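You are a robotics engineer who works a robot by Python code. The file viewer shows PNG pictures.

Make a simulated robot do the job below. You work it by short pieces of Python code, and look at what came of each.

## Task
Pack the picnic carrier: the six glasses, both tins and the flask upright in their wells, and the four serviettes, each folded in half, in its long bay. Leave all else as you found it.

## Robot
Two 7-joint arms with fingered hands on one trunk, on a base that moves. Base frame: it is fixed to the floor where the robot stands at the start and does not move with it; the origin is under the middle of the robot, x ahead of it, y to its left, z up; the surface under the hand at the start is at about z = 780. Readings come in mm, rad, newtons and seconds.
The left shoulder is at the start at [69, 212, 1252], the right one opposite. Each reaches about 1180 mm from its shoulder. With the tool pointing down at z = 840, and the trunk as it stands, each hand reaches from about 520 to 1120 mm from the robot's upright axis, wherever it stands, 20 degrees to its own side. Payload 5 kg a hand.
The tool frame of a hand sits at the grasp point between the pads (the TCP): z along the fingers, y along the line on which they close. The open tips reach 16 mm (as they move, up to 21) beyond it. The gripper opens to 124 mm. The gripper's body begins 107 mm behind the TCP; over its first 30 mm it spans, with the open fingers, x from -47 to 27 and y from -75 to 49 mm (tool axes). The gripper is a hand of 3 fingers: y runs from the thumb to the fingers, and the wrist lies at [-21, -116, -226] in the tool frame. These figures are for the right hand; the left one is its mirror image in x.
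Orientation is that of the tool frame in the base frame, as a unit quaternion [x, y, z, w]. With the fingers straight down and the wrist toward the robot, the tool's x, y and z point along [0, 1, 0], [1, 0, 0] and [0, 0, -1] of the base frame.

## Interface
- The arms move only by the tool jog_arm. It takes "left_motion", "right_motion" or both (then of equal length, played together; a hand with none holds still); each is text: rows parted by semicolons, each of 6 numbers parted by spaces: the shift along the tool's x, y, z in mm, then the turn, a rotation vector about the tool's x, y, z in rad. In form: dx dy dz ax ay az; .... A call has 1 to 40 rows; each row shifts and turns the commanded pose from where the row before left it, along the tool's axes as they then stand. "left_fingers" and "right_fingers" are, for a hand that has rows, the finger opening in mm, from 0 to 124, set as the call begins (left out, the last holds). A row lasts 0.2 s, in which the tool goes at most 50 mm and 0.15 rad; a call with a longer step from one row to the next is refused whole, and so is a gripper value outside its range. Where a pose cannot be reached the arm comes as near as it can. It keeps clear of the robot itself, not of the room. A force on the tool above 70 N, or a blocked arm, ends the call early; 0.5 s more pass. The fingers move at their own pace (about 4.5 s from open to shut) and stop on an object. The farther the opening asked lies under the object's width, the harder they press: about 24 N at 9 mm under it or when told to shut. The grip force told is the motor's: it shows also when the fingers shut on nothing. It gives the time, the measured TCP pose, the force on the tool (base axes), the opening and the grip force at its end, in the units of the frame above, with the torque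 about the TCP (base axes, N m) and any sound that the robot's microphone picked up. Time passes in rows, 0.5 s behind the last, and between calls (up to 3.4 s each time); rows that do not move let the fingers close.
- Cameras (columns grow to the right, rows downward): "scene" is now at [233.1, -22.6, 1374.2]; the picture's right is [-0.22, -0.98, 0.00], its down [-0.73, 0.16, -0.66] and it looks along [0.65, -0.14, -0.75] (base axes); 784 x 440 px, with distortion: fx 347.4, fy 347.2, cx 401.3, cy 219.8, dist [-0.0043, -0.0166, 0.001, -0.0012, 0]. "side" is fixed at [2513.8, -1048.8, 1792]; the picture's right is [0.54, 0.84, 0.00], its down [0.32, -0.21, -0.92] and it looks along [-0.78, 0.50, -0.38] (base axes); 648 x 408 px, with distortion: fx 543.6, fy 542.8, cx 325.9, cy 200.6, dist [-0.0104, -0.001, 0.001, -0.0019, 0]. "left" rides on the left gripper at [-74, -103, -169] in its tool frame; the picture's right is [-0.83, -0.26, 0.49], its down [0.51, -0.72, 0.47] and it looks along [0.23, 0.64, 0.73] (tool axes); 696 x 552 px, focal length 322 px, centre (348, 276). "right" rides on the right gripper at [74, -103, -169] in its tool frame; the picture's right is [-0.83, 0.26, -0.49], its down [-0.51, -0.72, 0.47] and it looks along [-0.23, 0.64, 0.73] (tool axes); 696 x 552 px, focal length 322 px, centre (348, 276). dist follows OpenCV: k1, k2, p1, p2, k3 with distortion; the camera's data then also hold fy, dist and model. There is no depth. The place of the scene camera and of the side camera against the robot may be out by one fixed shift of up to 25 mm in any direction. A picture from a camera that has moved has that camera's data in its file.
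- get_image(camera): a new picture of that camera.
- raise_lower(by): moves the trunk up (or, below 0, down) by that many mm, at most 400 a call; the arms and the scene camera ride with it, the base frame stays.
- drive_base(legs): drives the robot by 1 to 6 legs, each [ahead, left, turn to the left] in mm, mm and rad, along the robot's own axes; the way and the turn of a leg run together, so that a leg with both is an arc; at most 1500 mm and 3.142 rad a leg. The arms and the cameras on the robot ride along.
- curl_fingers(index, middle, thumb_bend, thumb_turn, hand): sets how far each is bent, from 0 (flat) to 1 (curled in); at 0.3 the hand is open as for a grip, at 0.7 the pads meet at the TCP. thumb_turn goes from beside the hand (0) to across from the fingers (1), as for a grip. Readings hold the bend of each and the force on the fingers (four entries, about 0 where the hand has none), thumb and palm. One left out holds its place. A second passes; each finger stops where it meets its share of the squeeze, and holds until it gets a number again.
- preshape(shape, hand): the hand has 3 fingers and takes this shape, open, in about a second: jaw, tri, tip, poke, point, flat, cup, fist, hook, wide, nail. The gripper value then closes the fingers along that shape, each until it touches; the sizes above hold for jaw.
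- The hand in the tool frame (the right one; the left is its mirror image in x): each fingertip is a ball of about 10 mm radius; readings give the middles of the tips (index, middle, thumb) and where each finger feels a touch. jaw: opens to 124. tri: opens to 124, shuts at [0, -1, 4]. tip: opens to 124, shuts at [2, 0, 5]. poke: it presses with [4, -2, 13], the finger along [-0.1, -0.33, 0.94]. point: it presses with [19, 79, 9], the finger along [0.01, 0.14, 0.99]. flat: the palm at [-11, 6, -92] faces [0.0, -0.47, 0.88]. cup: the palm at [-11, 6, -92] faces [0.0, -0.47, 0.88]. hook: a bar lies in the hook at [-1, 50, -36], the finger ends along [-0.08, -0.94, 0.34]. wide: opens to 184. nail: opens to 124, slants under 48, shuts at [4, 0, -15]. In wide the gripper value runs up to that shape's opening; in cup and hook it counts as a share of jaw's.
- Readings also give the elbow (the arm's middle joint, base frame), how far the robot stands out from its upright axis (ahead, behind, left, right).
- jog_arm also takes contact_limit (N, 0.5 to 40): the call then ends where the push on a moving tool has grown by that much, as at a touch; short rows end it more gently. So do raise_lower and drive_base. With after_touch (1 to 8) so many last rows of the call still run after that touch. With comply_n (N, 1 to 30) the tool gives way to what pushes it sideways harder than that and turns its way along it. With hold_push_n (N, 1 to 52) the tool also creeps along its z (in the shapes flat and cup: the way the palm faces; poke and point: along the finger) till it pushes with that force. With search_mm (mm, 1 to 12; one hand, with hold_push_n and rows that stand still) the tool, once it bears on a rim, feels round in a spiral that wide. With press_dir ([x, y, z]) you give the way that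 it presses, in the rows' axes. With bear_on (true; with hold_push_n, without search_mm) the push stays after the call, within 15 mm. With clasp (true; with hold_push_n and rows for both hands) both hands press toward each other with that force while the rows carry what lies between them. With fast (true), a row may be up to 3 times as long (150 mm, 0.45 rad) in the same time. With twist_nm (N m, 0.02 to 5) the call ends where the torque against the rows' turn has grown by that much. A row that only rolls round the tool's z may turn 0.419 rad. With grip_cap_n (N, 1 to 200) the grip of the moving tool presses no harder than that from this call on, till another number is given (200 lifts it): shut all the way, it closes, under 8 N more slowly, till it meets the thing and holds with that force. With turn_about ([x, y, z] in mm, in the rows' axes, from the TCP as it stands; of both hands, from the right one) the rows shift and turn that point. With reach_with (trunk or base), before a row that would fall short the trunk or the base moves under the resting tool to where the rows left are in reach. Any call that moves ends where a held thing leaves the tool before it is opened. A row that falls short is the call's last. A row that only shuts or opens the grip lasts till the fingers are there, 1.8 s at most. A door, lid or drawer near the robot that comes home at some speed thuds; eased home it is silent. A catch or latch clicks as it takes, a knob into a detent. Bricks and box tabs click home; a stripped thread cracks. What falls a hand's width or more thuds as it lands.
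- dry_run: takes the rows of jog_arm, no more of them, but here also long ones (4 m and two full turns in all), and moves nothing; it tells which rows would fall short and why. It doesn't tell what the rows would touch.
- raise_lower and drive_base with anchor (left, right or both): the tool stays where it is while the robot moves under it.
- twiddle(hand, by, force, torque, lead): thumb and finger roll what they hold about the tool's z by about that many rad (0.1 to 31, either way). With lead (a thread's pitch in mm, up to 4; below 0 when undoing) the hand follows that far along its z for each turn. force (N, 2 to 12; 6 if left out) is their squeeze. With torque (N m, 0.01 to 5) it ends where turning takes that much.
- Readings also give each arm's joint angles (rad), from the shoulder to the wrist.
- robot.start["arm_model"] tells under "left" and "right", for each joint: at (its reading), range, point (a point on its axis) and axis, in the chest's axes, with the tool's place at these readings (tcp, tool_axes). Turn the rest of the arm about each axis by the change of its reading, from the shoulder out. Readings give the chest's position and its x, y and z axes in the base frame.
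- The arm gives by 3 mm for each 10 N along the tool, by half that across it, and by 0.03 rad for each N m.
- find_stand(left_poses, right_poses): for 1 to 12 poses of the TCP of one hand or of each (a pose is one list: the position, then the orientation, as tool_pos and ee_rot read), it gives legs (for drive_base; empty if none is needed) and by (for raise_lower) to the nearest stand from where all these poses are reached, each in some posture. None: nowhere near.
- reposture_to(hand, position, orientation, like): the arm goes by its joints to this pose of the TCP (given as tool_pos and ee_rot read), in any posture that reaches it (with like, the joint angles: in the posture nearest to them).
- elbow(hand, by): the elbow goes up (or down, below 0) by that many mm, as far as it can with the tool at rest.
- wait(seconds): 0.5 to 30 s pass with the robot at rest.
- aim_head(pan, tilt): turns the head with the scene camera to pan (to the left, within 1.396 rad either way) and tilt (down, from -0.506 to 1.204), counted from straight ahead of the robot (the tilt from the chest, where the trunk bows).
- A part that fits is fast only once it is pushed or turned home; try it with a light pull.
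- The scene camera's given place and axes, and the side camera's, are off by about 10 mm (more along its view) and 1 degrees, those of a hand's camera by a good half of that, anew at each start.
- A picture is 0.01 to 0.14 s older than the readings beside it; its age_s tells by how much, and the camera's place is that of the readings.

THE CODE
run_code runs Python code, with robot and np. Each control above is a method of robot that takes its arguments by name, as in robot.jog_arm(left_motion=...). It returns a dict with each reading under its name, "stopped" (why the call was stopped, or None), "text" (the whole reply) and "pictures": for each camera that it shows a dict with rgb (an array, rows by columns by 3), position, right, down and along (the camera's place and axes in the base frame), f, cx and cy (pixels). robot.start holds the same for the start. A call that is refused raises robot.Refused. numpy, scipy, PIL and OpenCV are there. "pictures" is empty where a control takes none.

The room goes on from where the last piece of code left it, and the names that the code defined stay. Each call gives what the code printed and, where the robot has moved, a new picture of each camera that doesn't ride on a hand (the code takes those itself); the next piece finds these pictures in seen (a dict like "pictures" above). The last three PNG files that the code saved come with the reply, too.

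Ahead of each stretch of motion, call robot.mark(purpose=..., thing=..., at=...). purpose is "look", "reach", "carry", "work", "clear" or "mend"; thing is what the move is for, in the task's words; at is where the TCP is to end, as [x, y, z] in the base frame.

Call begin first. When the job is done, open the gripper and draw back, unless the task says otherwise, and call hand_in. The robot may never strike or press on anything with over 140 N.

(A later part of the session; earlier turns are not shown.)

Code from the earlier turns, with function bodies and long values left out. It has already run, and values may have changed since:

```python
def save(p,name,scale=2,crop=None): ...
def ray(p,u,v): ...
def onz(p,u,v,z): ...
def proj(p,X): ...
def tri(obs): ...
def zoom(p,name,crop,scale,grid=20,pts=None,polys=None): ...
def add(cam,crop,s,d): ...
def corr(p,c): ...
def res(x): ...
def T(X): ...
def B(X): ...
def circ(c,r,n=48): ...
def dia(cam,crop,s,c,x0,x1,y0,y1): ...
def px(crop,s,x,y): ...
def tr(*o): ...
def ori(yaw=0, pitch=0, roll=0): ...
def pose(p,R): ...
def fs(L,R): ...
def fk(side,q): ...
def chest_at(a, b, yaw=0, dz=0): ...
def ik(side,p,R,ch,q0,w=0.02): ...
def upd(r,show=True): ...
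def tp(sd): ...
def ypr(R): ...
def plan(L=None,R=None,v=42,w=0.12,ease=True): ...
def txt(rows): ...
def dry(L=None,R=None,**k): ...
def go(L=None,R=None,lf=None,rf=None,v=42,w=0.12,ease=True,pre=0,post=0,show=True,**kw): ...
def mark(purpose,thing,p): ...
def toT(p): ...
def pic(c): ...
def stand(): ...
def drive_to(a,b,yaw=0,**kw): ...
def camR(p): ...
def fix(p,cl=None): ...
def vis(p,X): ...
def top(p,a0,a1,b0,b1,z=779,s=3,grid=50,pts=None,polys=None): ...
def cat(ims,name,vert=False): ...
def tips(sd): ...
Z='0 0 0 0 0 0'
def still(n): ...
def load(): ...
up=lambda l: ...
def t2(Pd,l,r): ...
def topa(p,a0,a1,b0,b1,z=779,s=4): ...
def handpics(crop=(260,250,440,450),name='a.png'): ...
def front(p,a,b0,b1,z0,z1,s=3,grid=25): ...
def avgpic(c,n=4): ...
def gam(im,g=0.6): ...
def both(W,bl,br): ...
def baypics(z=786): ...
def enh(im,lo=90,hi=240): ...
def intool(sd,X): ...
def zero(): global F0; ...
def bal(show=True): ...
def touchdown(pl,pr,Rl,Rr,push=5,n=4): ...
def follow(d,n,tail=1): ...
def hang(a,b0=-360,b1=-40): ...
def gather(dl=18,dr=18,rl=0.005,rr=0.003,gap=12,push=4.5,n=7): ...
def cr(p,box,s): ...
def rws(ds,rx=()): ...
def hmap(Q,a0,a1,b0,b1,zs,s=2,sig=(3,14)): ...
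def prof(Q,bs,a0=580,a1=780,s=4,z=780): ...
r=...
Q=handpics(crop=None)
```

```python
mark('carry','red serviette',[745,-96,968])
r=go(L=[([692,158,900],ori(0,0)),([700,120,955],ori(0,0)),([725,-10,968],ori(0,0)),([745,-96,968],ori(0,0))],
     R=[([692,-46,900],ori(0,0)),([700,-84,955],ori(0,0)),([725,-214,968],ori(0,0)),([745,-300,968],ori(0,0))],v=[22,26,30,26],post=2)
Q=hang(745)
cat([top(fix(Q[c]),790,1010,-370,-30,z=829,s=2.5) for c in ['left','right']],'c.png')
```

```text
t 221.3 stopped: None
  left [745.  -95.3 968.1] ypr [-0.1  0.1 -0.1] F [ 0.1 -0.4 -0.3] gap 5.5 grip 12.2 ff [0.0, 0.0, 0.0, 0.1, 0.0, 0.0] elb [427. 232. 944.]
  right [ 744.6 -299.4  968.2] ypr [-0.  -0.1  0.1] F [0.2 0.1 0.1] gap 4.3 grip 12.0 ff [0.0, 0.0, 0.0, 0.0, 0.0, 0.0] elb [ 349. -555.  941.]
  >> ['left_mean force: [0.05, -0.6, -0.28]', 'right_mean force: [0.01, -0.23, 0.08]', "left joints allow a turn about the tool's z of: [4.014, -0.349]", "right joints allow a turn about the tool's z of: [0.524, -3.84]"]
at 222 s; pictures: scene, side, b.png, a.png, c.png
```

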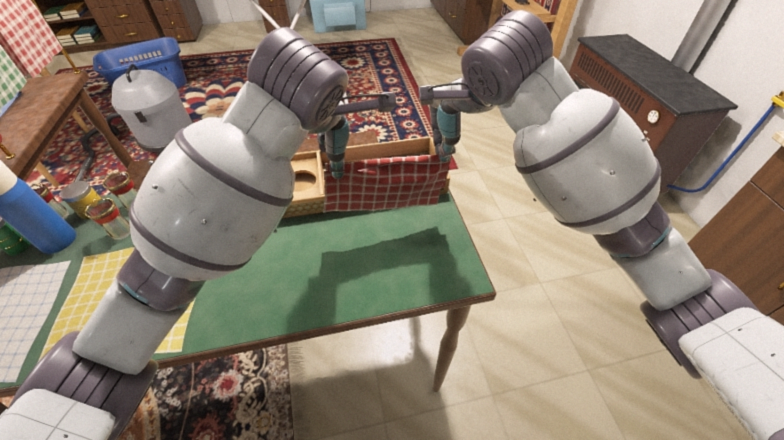

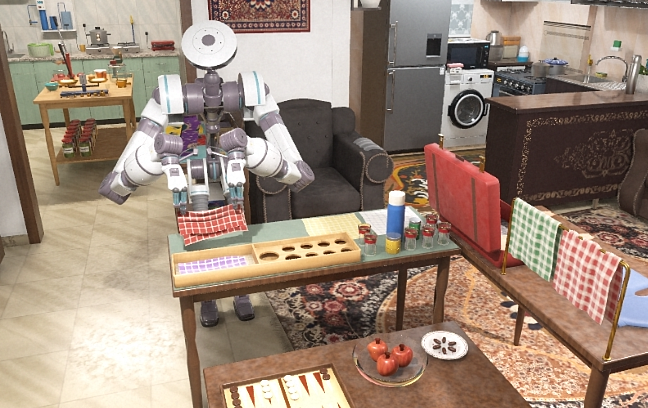

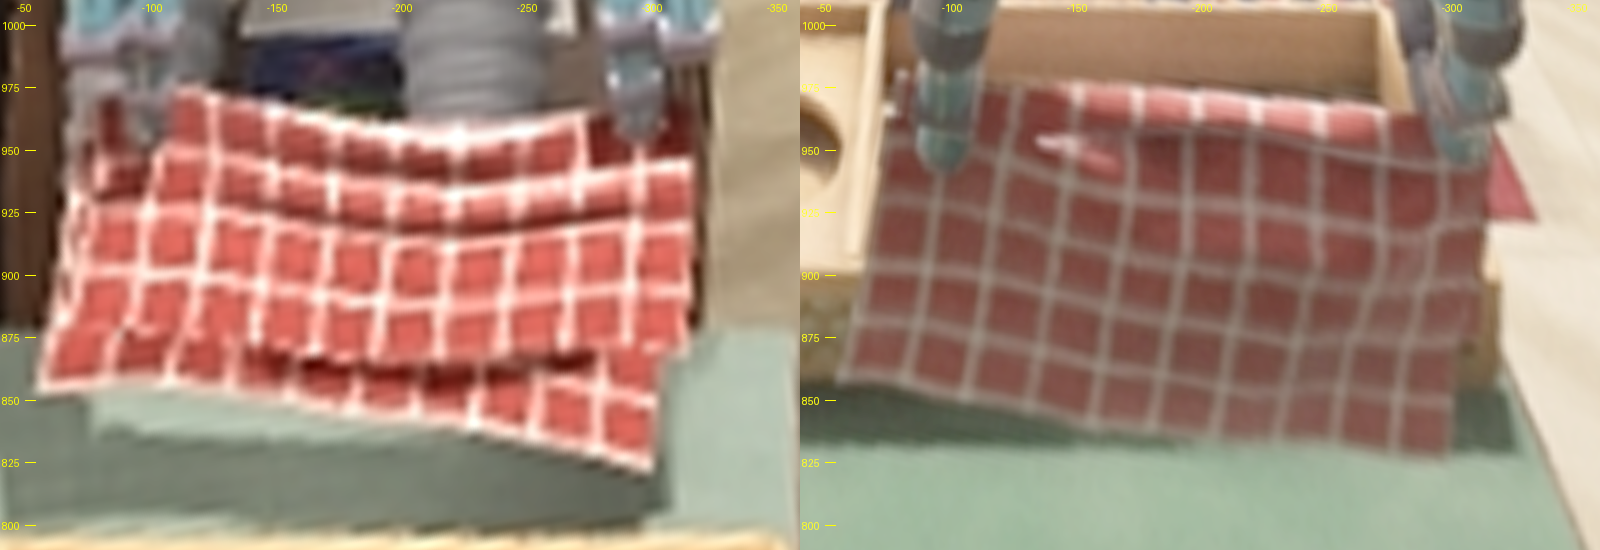

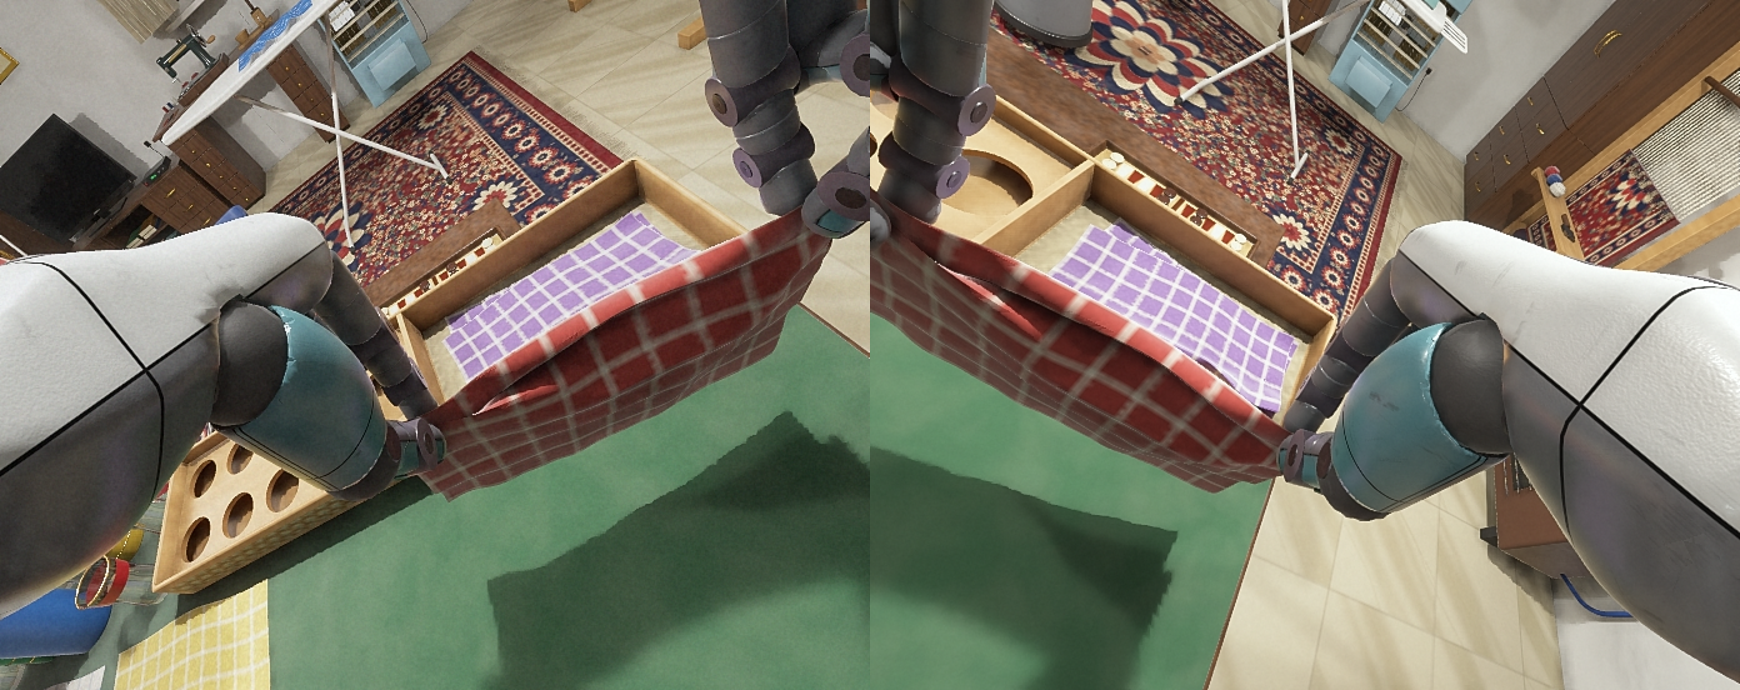

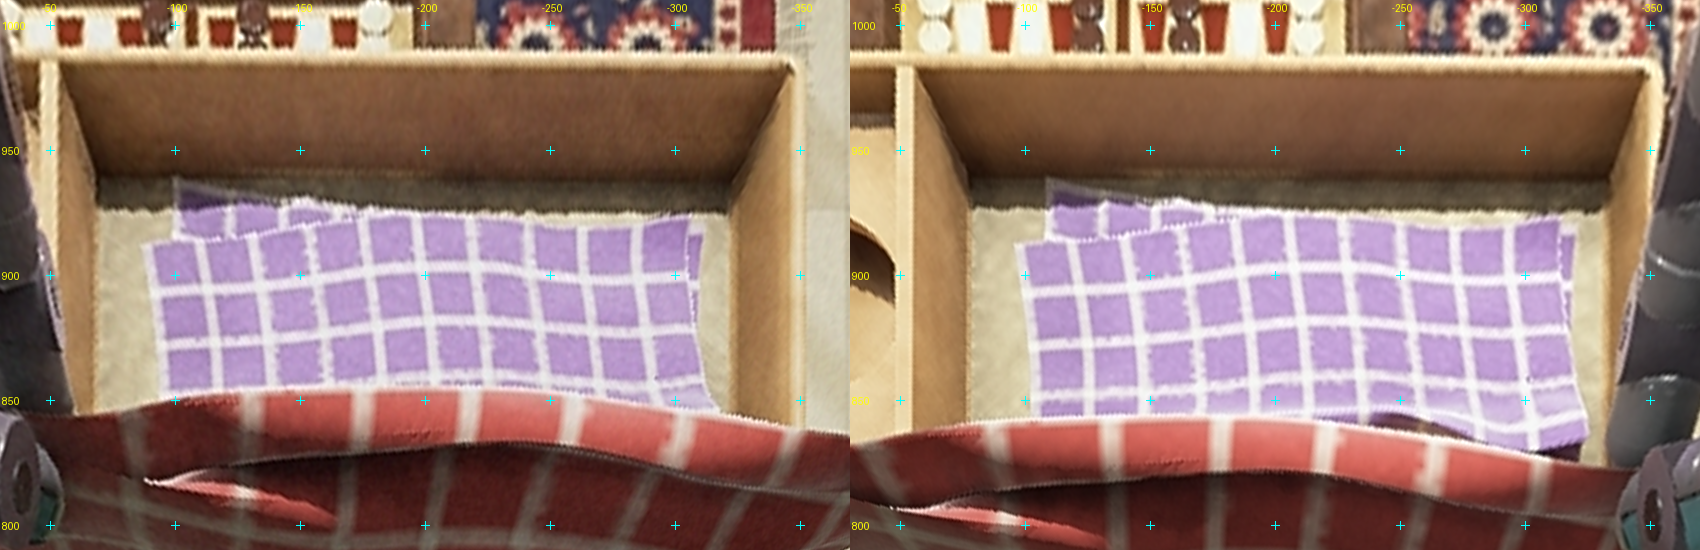

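```python
mark('carry','red serviette',[960,-107,918])
r=go(**both([(800,985,0),(900,992,0),(962,980,0),(976,950,0),(974,934,0),(960,918,0)],-107,-311),v=[24,32,26,14,10,8],post=1)
Q=handpics(crop=None)
s6=avgpic('side',3); sc=avgpic('scene',3)
cat([front(fix(s6),965,-360,-40,780,950,2.5),gam(front(fix(sc),965,-360,-40,780,950,2.5))],'b.png')
```

```text
t 226.0 stopped: None
  left [ 959.8 -107.   918.1] ypr [0.3 0.2 0. ] F [-0.  -0.3 -0.3] gap 5.5 grip 11.9 ff [0.0, 0.0, 0.1, 0.0, 0.0, 0.1] elb [ 498.  163. 1024.]
  right [ 961.  -311.5  918.3] ypr [-0.   0.1 -0.1] F [0.5 0.1 0.3] gap 4.3 grip 12.1 ff [0.0, 0.0, 0.0, 0.0, 0.1, 0.1] elb [ 450. -471.  996.]
  >> ["left joints allow a turn about the tool's z of: [1.571, -1.396]", "right joints allow a turn about the tool's z of: [0.873, -1.571]"]
at 227 s; pictures: scene, side, a.png, b.png
```

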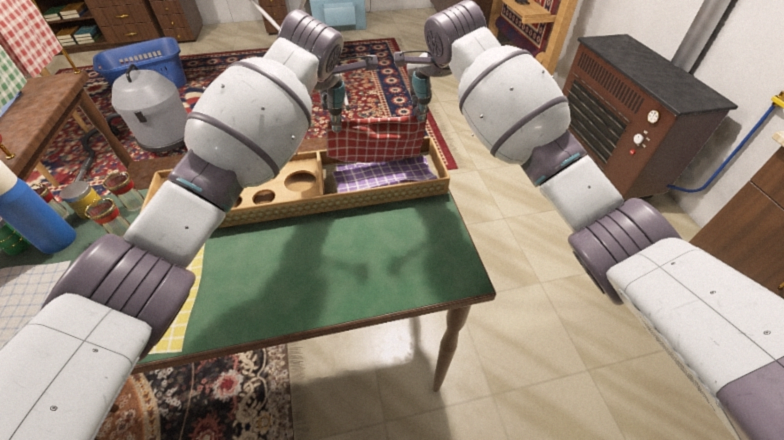

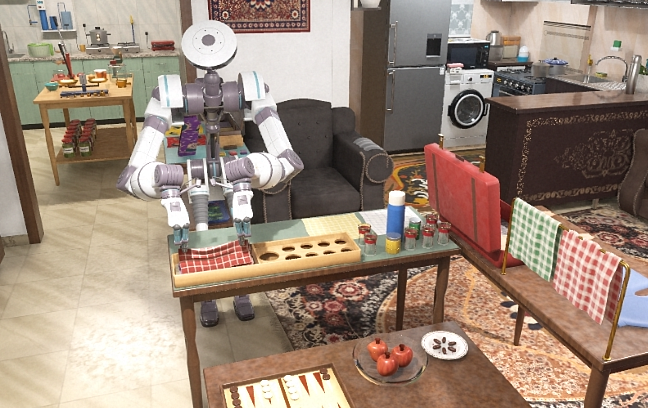

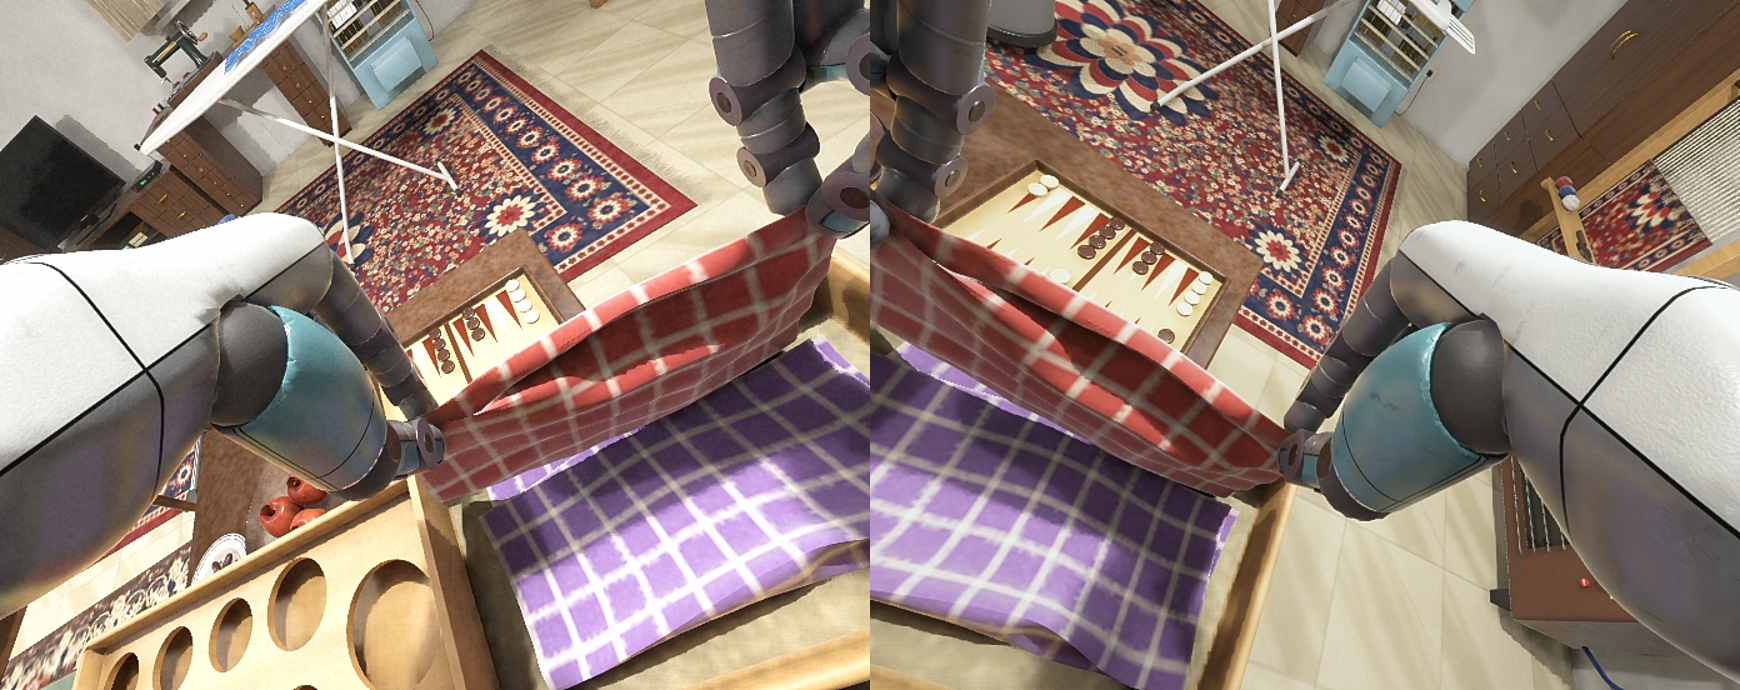

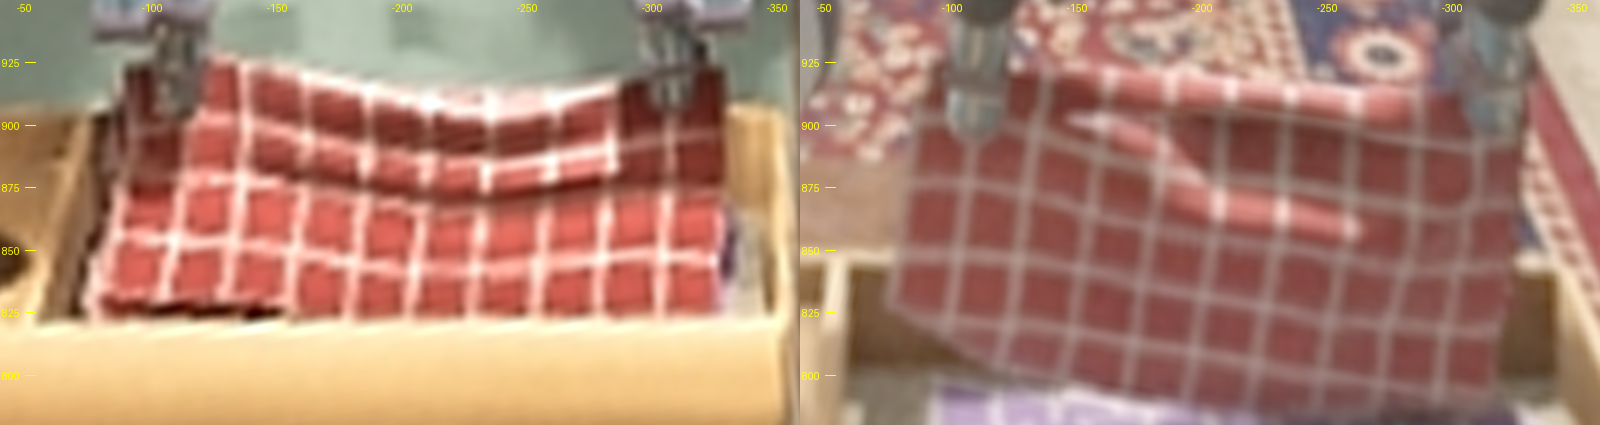

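```python
r=go(**both([(962,903,0),(971,888,0),(970,880,0)],-107,-311),v=[9,9,8],post=1)
Q=handpics(crop=None)
s6=avgpic('side',3); sc=avgpic('scene',3)
cat([front(fix(s6),970,-360,-40,780,920,2.5),gam(front(fix(sc),965,-360,-40,770,920,2.5))],'b.png')
```

```text
t 228.7 stopped: None
  left [ 970.2 -107.2  880.7] ypr [-0.3  0.2  0. ] F [-0.1 -0.1 -0.3] gap 5.5 grip 11.8 ff [0.1, 0.0, 0.0, 0.0, 0.0, 0.0] elb [ 494.  158. 1018.]
  right [ 969.2 -310.8  880.4] ypr [-0.   0.1 -0.1] F [ 0.  -0.1  0.2] gap 4.3 grip 12.1 ff [0.1, 0.0, 0.0, 0.1, 0.0, 0.1] elb [ 447. -463.  987.]
  >> ["left joints allow a turn about the tool's z of: [1.396, -1.222]", "right joints allow a turn about the tool's z of: [0.873, -1.396]"]
at 231 s; pictures: scene, side, a.png, b.png
```

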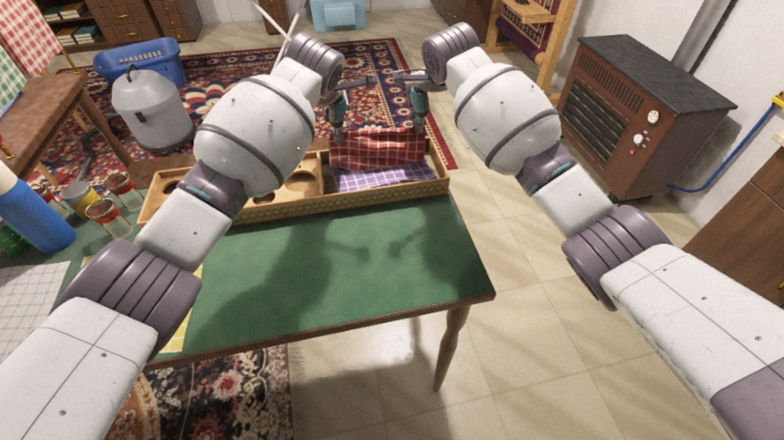

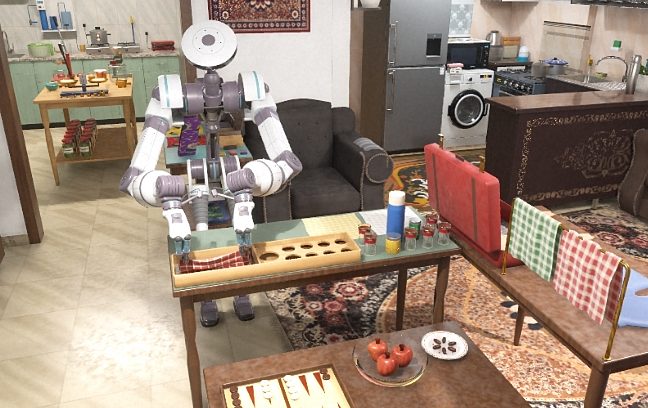

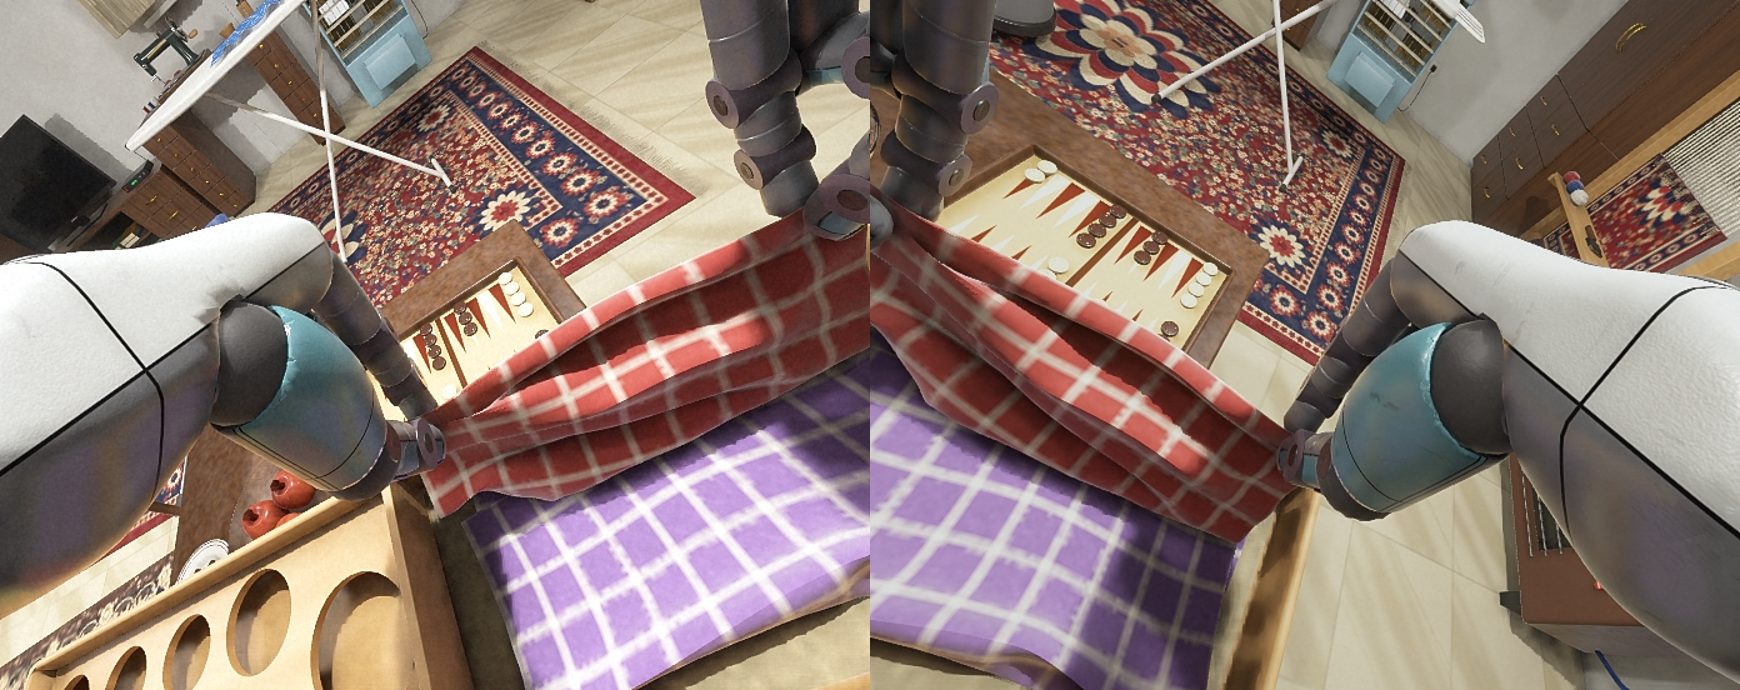

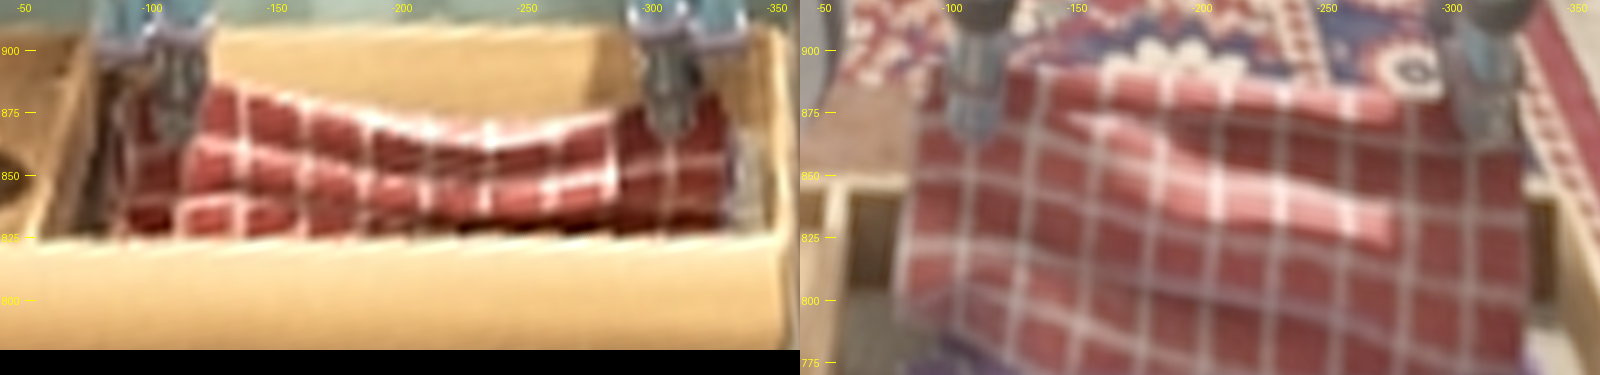

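```python
Q={c:avgpic(c,4) for c in ['left','right']}
def fr(p,a,b0,b1,z0,z1,s): return gam(front(fix(p),a,b0,b1,z0,z1,s))
cat([cr(Q['left'],(320,260,560,460),3.6),cr(Q['right'],(0,150,240,350),3.6)],'a.png')
sc=avgpic('scene',6)
zoom(sc,'b.png',(315,115,445,195),12,grid=0)
cat([gam(top(fix(Q[c]),880,1060,-370,-30,z=792,s=2.5)) for c in ['left','right']],'c.png')
```

```text
at 238 s; pictures: a.png, b.png, c.png
```

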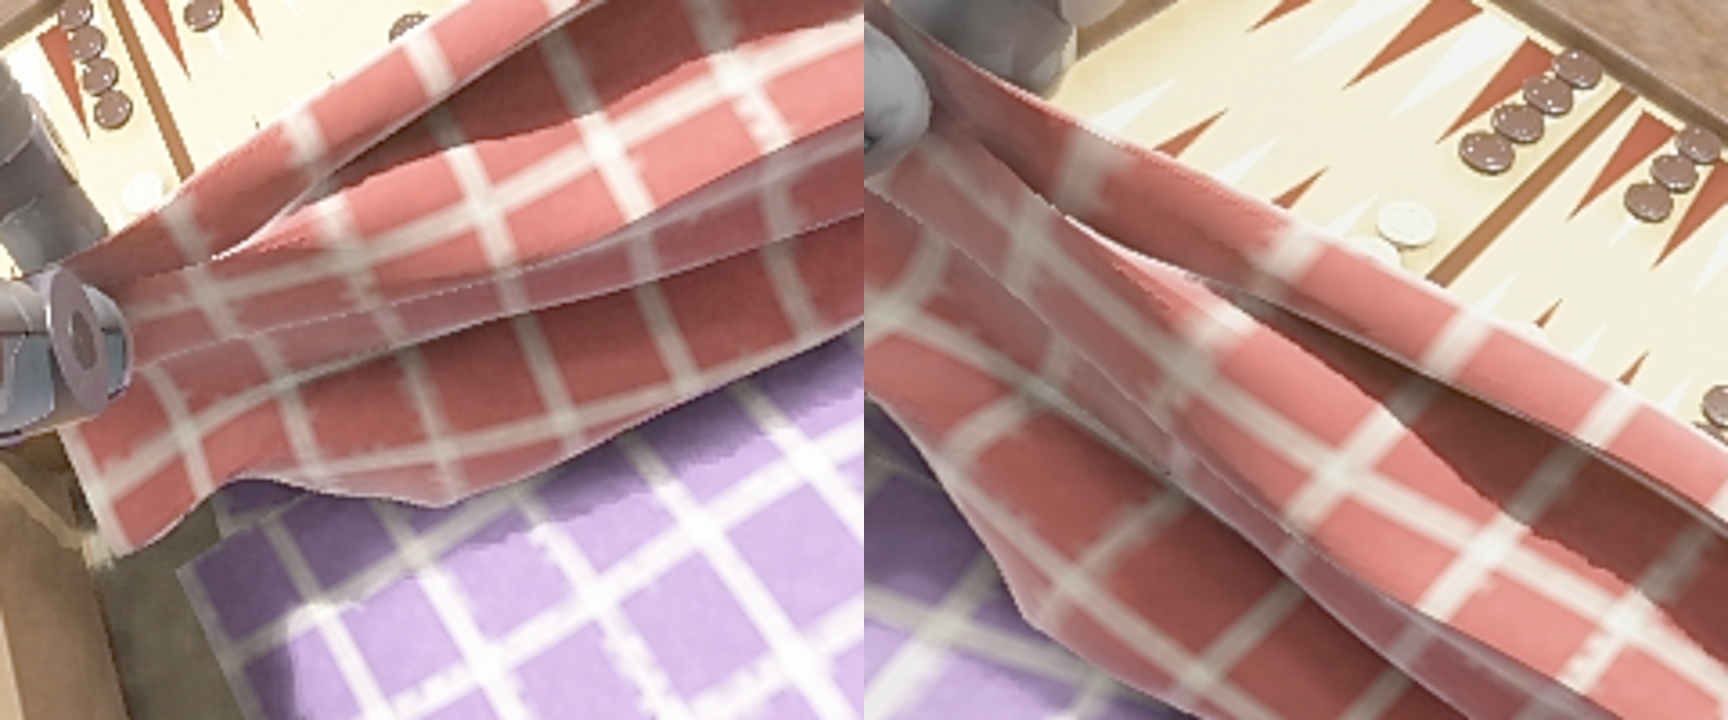

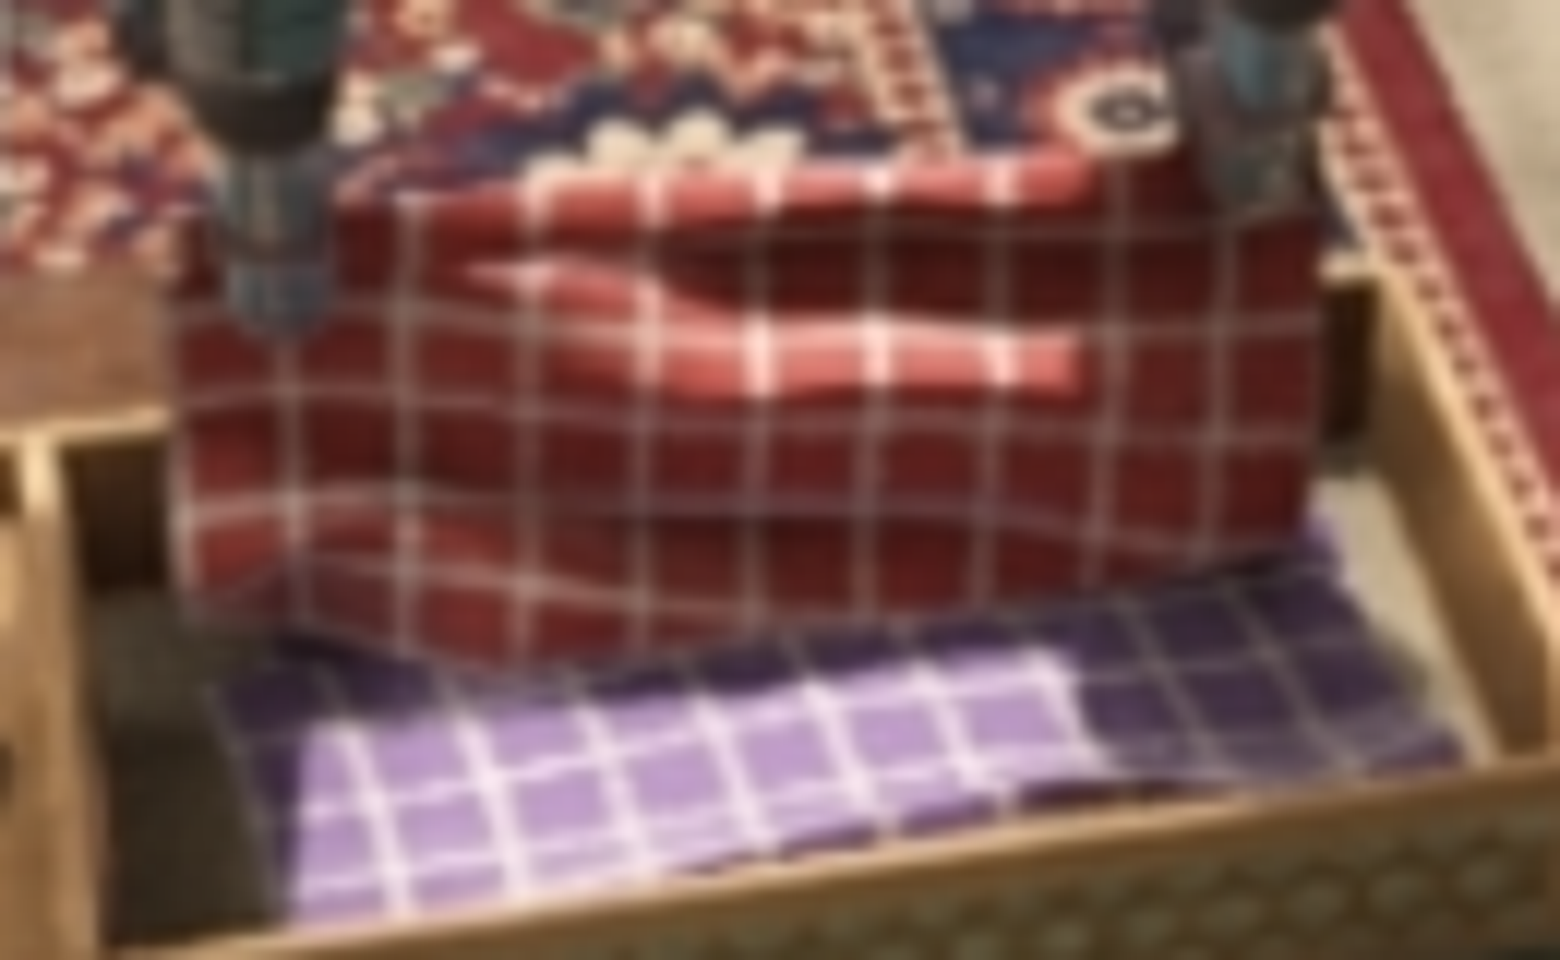

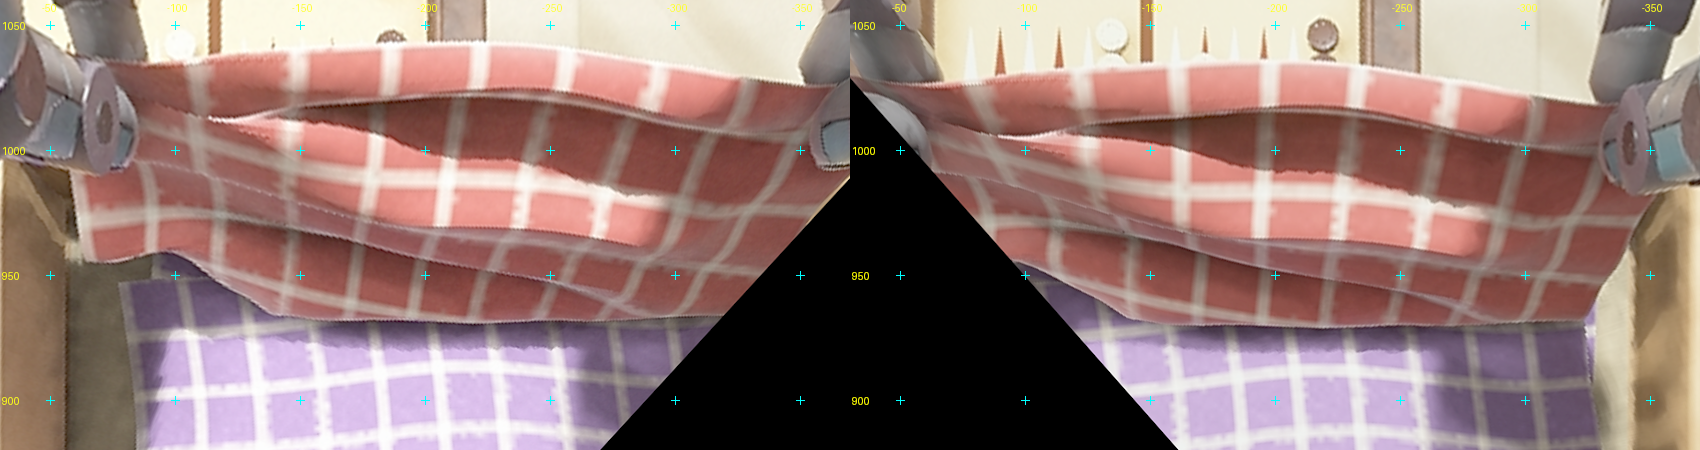

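```python
mark('carry','red serviette',[878,-107,819])
r=go(**both([(947,862,-1),(913,836,-3),(888,822,-4),(878,819,-5)],-107,-311),v=[14,14,11,7],post=1)
Q=handpics(crop=None)
cat([top(fix(Q[c]),790,1010,-370,-30,z=795,s=2.5,pts=tips(c)[[0,2]]) for c in ['left','right']],'b.png')
```

```text
t 240.6 stopped: None
  left [ 877.9 -106.8  819.5] ypr [ 0.2 -5.2  0.1] F [-0.3 -0.2 -0.2] gap 5.5 grip 12.6 ff [0.0, 0.0, 0.0, 0.1, 0.1, 0.0] elb [451. 191. 961.]
  right [ 877.9 -311.1  819.2] ypr [-0.2 -4.8  0.3] F [ 0.3 -0.   0.1] gap 4.3 grip 12.0 ff [0.0, 0.0, 0.0, 0.0, 0.0, 0.0] elb [ 387. -499.  938.]
  >> ["left joints allow a turn about the tool's z of: [1.92, -1.396]", "right joints allow a turn about the tool's z of: [0.873, -1.92]"]
at 241 s; pictures: scene, side, a.png, b.png
```

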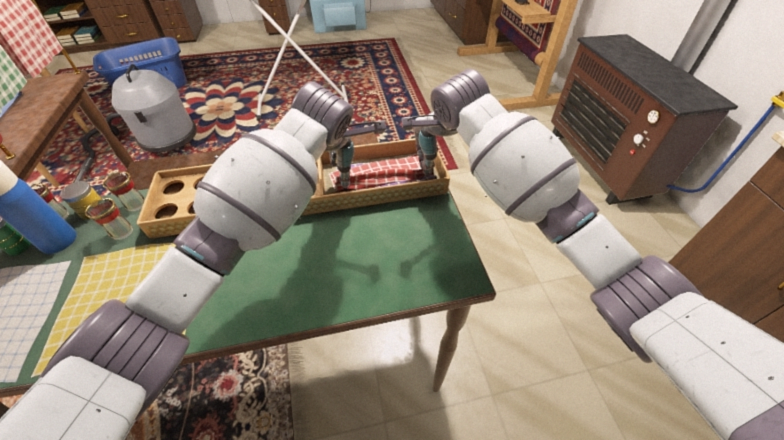

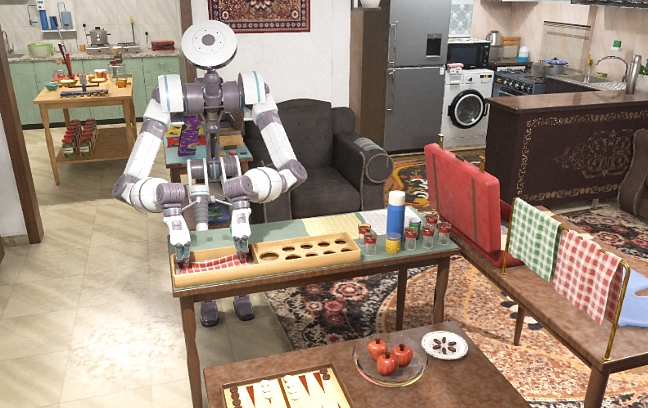

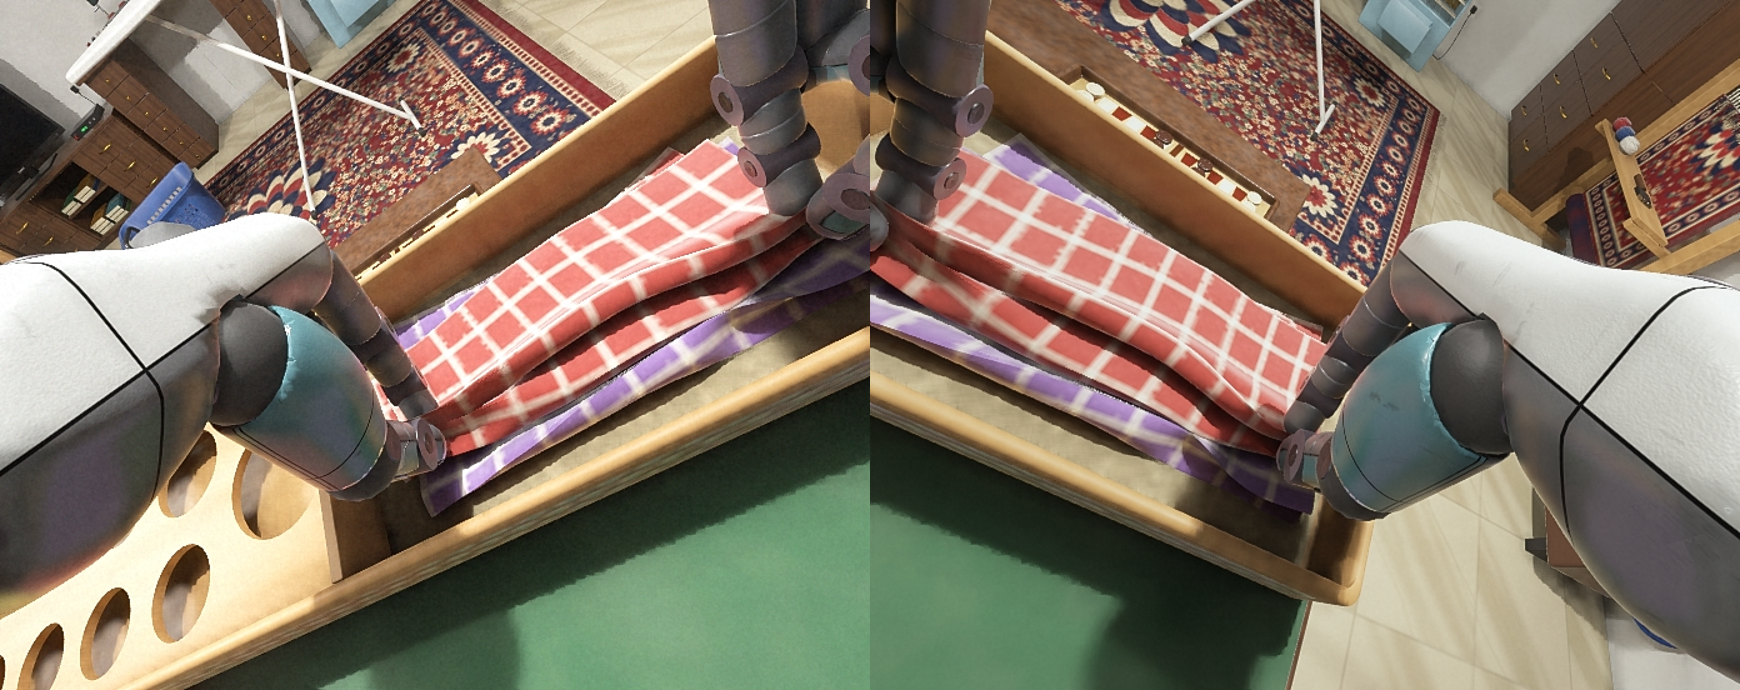

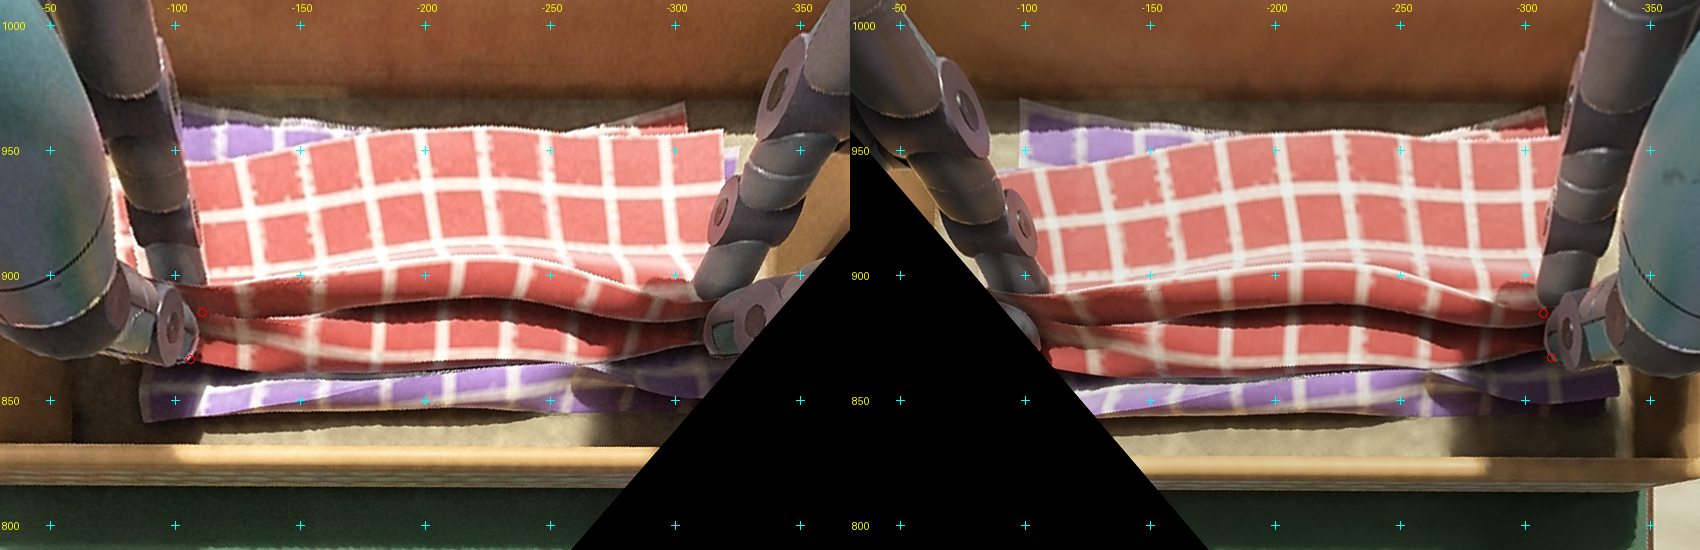

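```python
r=go(**both([(868,816,-8),(863,813,-10)],-107,-311),v=[6,4],contact_limit=3)
if not r['stopped']:
    mark('clear','red serviette',[868,-107,868])
    rows='; '.join([Z]*3+['0 1.5 0 0 0 0']*3+['0 1 -3 0 0 0'])
    r=upd(robot.jog_arm(left_motion=rows,right_motion=rows,left_fingers=14,right_fingers=14))
Q=handpics(crop=None)
cat([top(fix(Q[c]),790,1010,-370,-30,z=795,s=2.5,pts=tips(c)[[0,2]]) for c in ['left','right']],'b.png')
```

```text
t 243.4 stopped: None
  left [ 863.4 -107.   812.7] ypr [ -0.1 -10.2   0.1] F [ 0.  -0.1 -0.1] gap 5.5 grip 12.1 ff [0.0, 0.0, 0.0, 0.0, 0.0, 0.0] elb [453. 187. 962.]
  right [ 863.2 -310.7  812.9] ypr [  0.2 -10.4  -0.1] F [-0.2 -0.1 -0.2] gap 4.3 grip 12.1 ff [0.0, 0.1, 0.1, 0.0, 0.0, 0.1] elb [ 394. -495.  943.]
  >> ["left joints allow a turn about the tool's z of: [1.92, -1.222]", "right joints allow a turn about the tool's z of: [1.047, -1.92]"]
t 246.0 stopped: None
  left [ 869.3 -107.2  813.9] ypr [ -0.1 -10.2   0.1] F [-0.1 -0.  -0.1] gap 14.8 grip 0.0 ff [0.1, 0.0, 0.0, 0.0, 0.1, 0.1] elb [456. 184. 965.]
  right [ 869.4 -310.8  815.1] ypr [  0.2 -10.4  -0.1] F [-0.1 -0.  -0.1] gap 11.3 grip 0.1 ff [0.1, 0.0, 0.1, 0.1, 0.0, 0.0] elb [ 399. -492.  946.]
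  >> ["left joints allow a turn about the tool's z of: [1.745, -1.222]", "right joints allow a turn about the tool's z of: [0.873, -1.745]"]
at 246 s; pictures: scene, side, a.png, b.png
```

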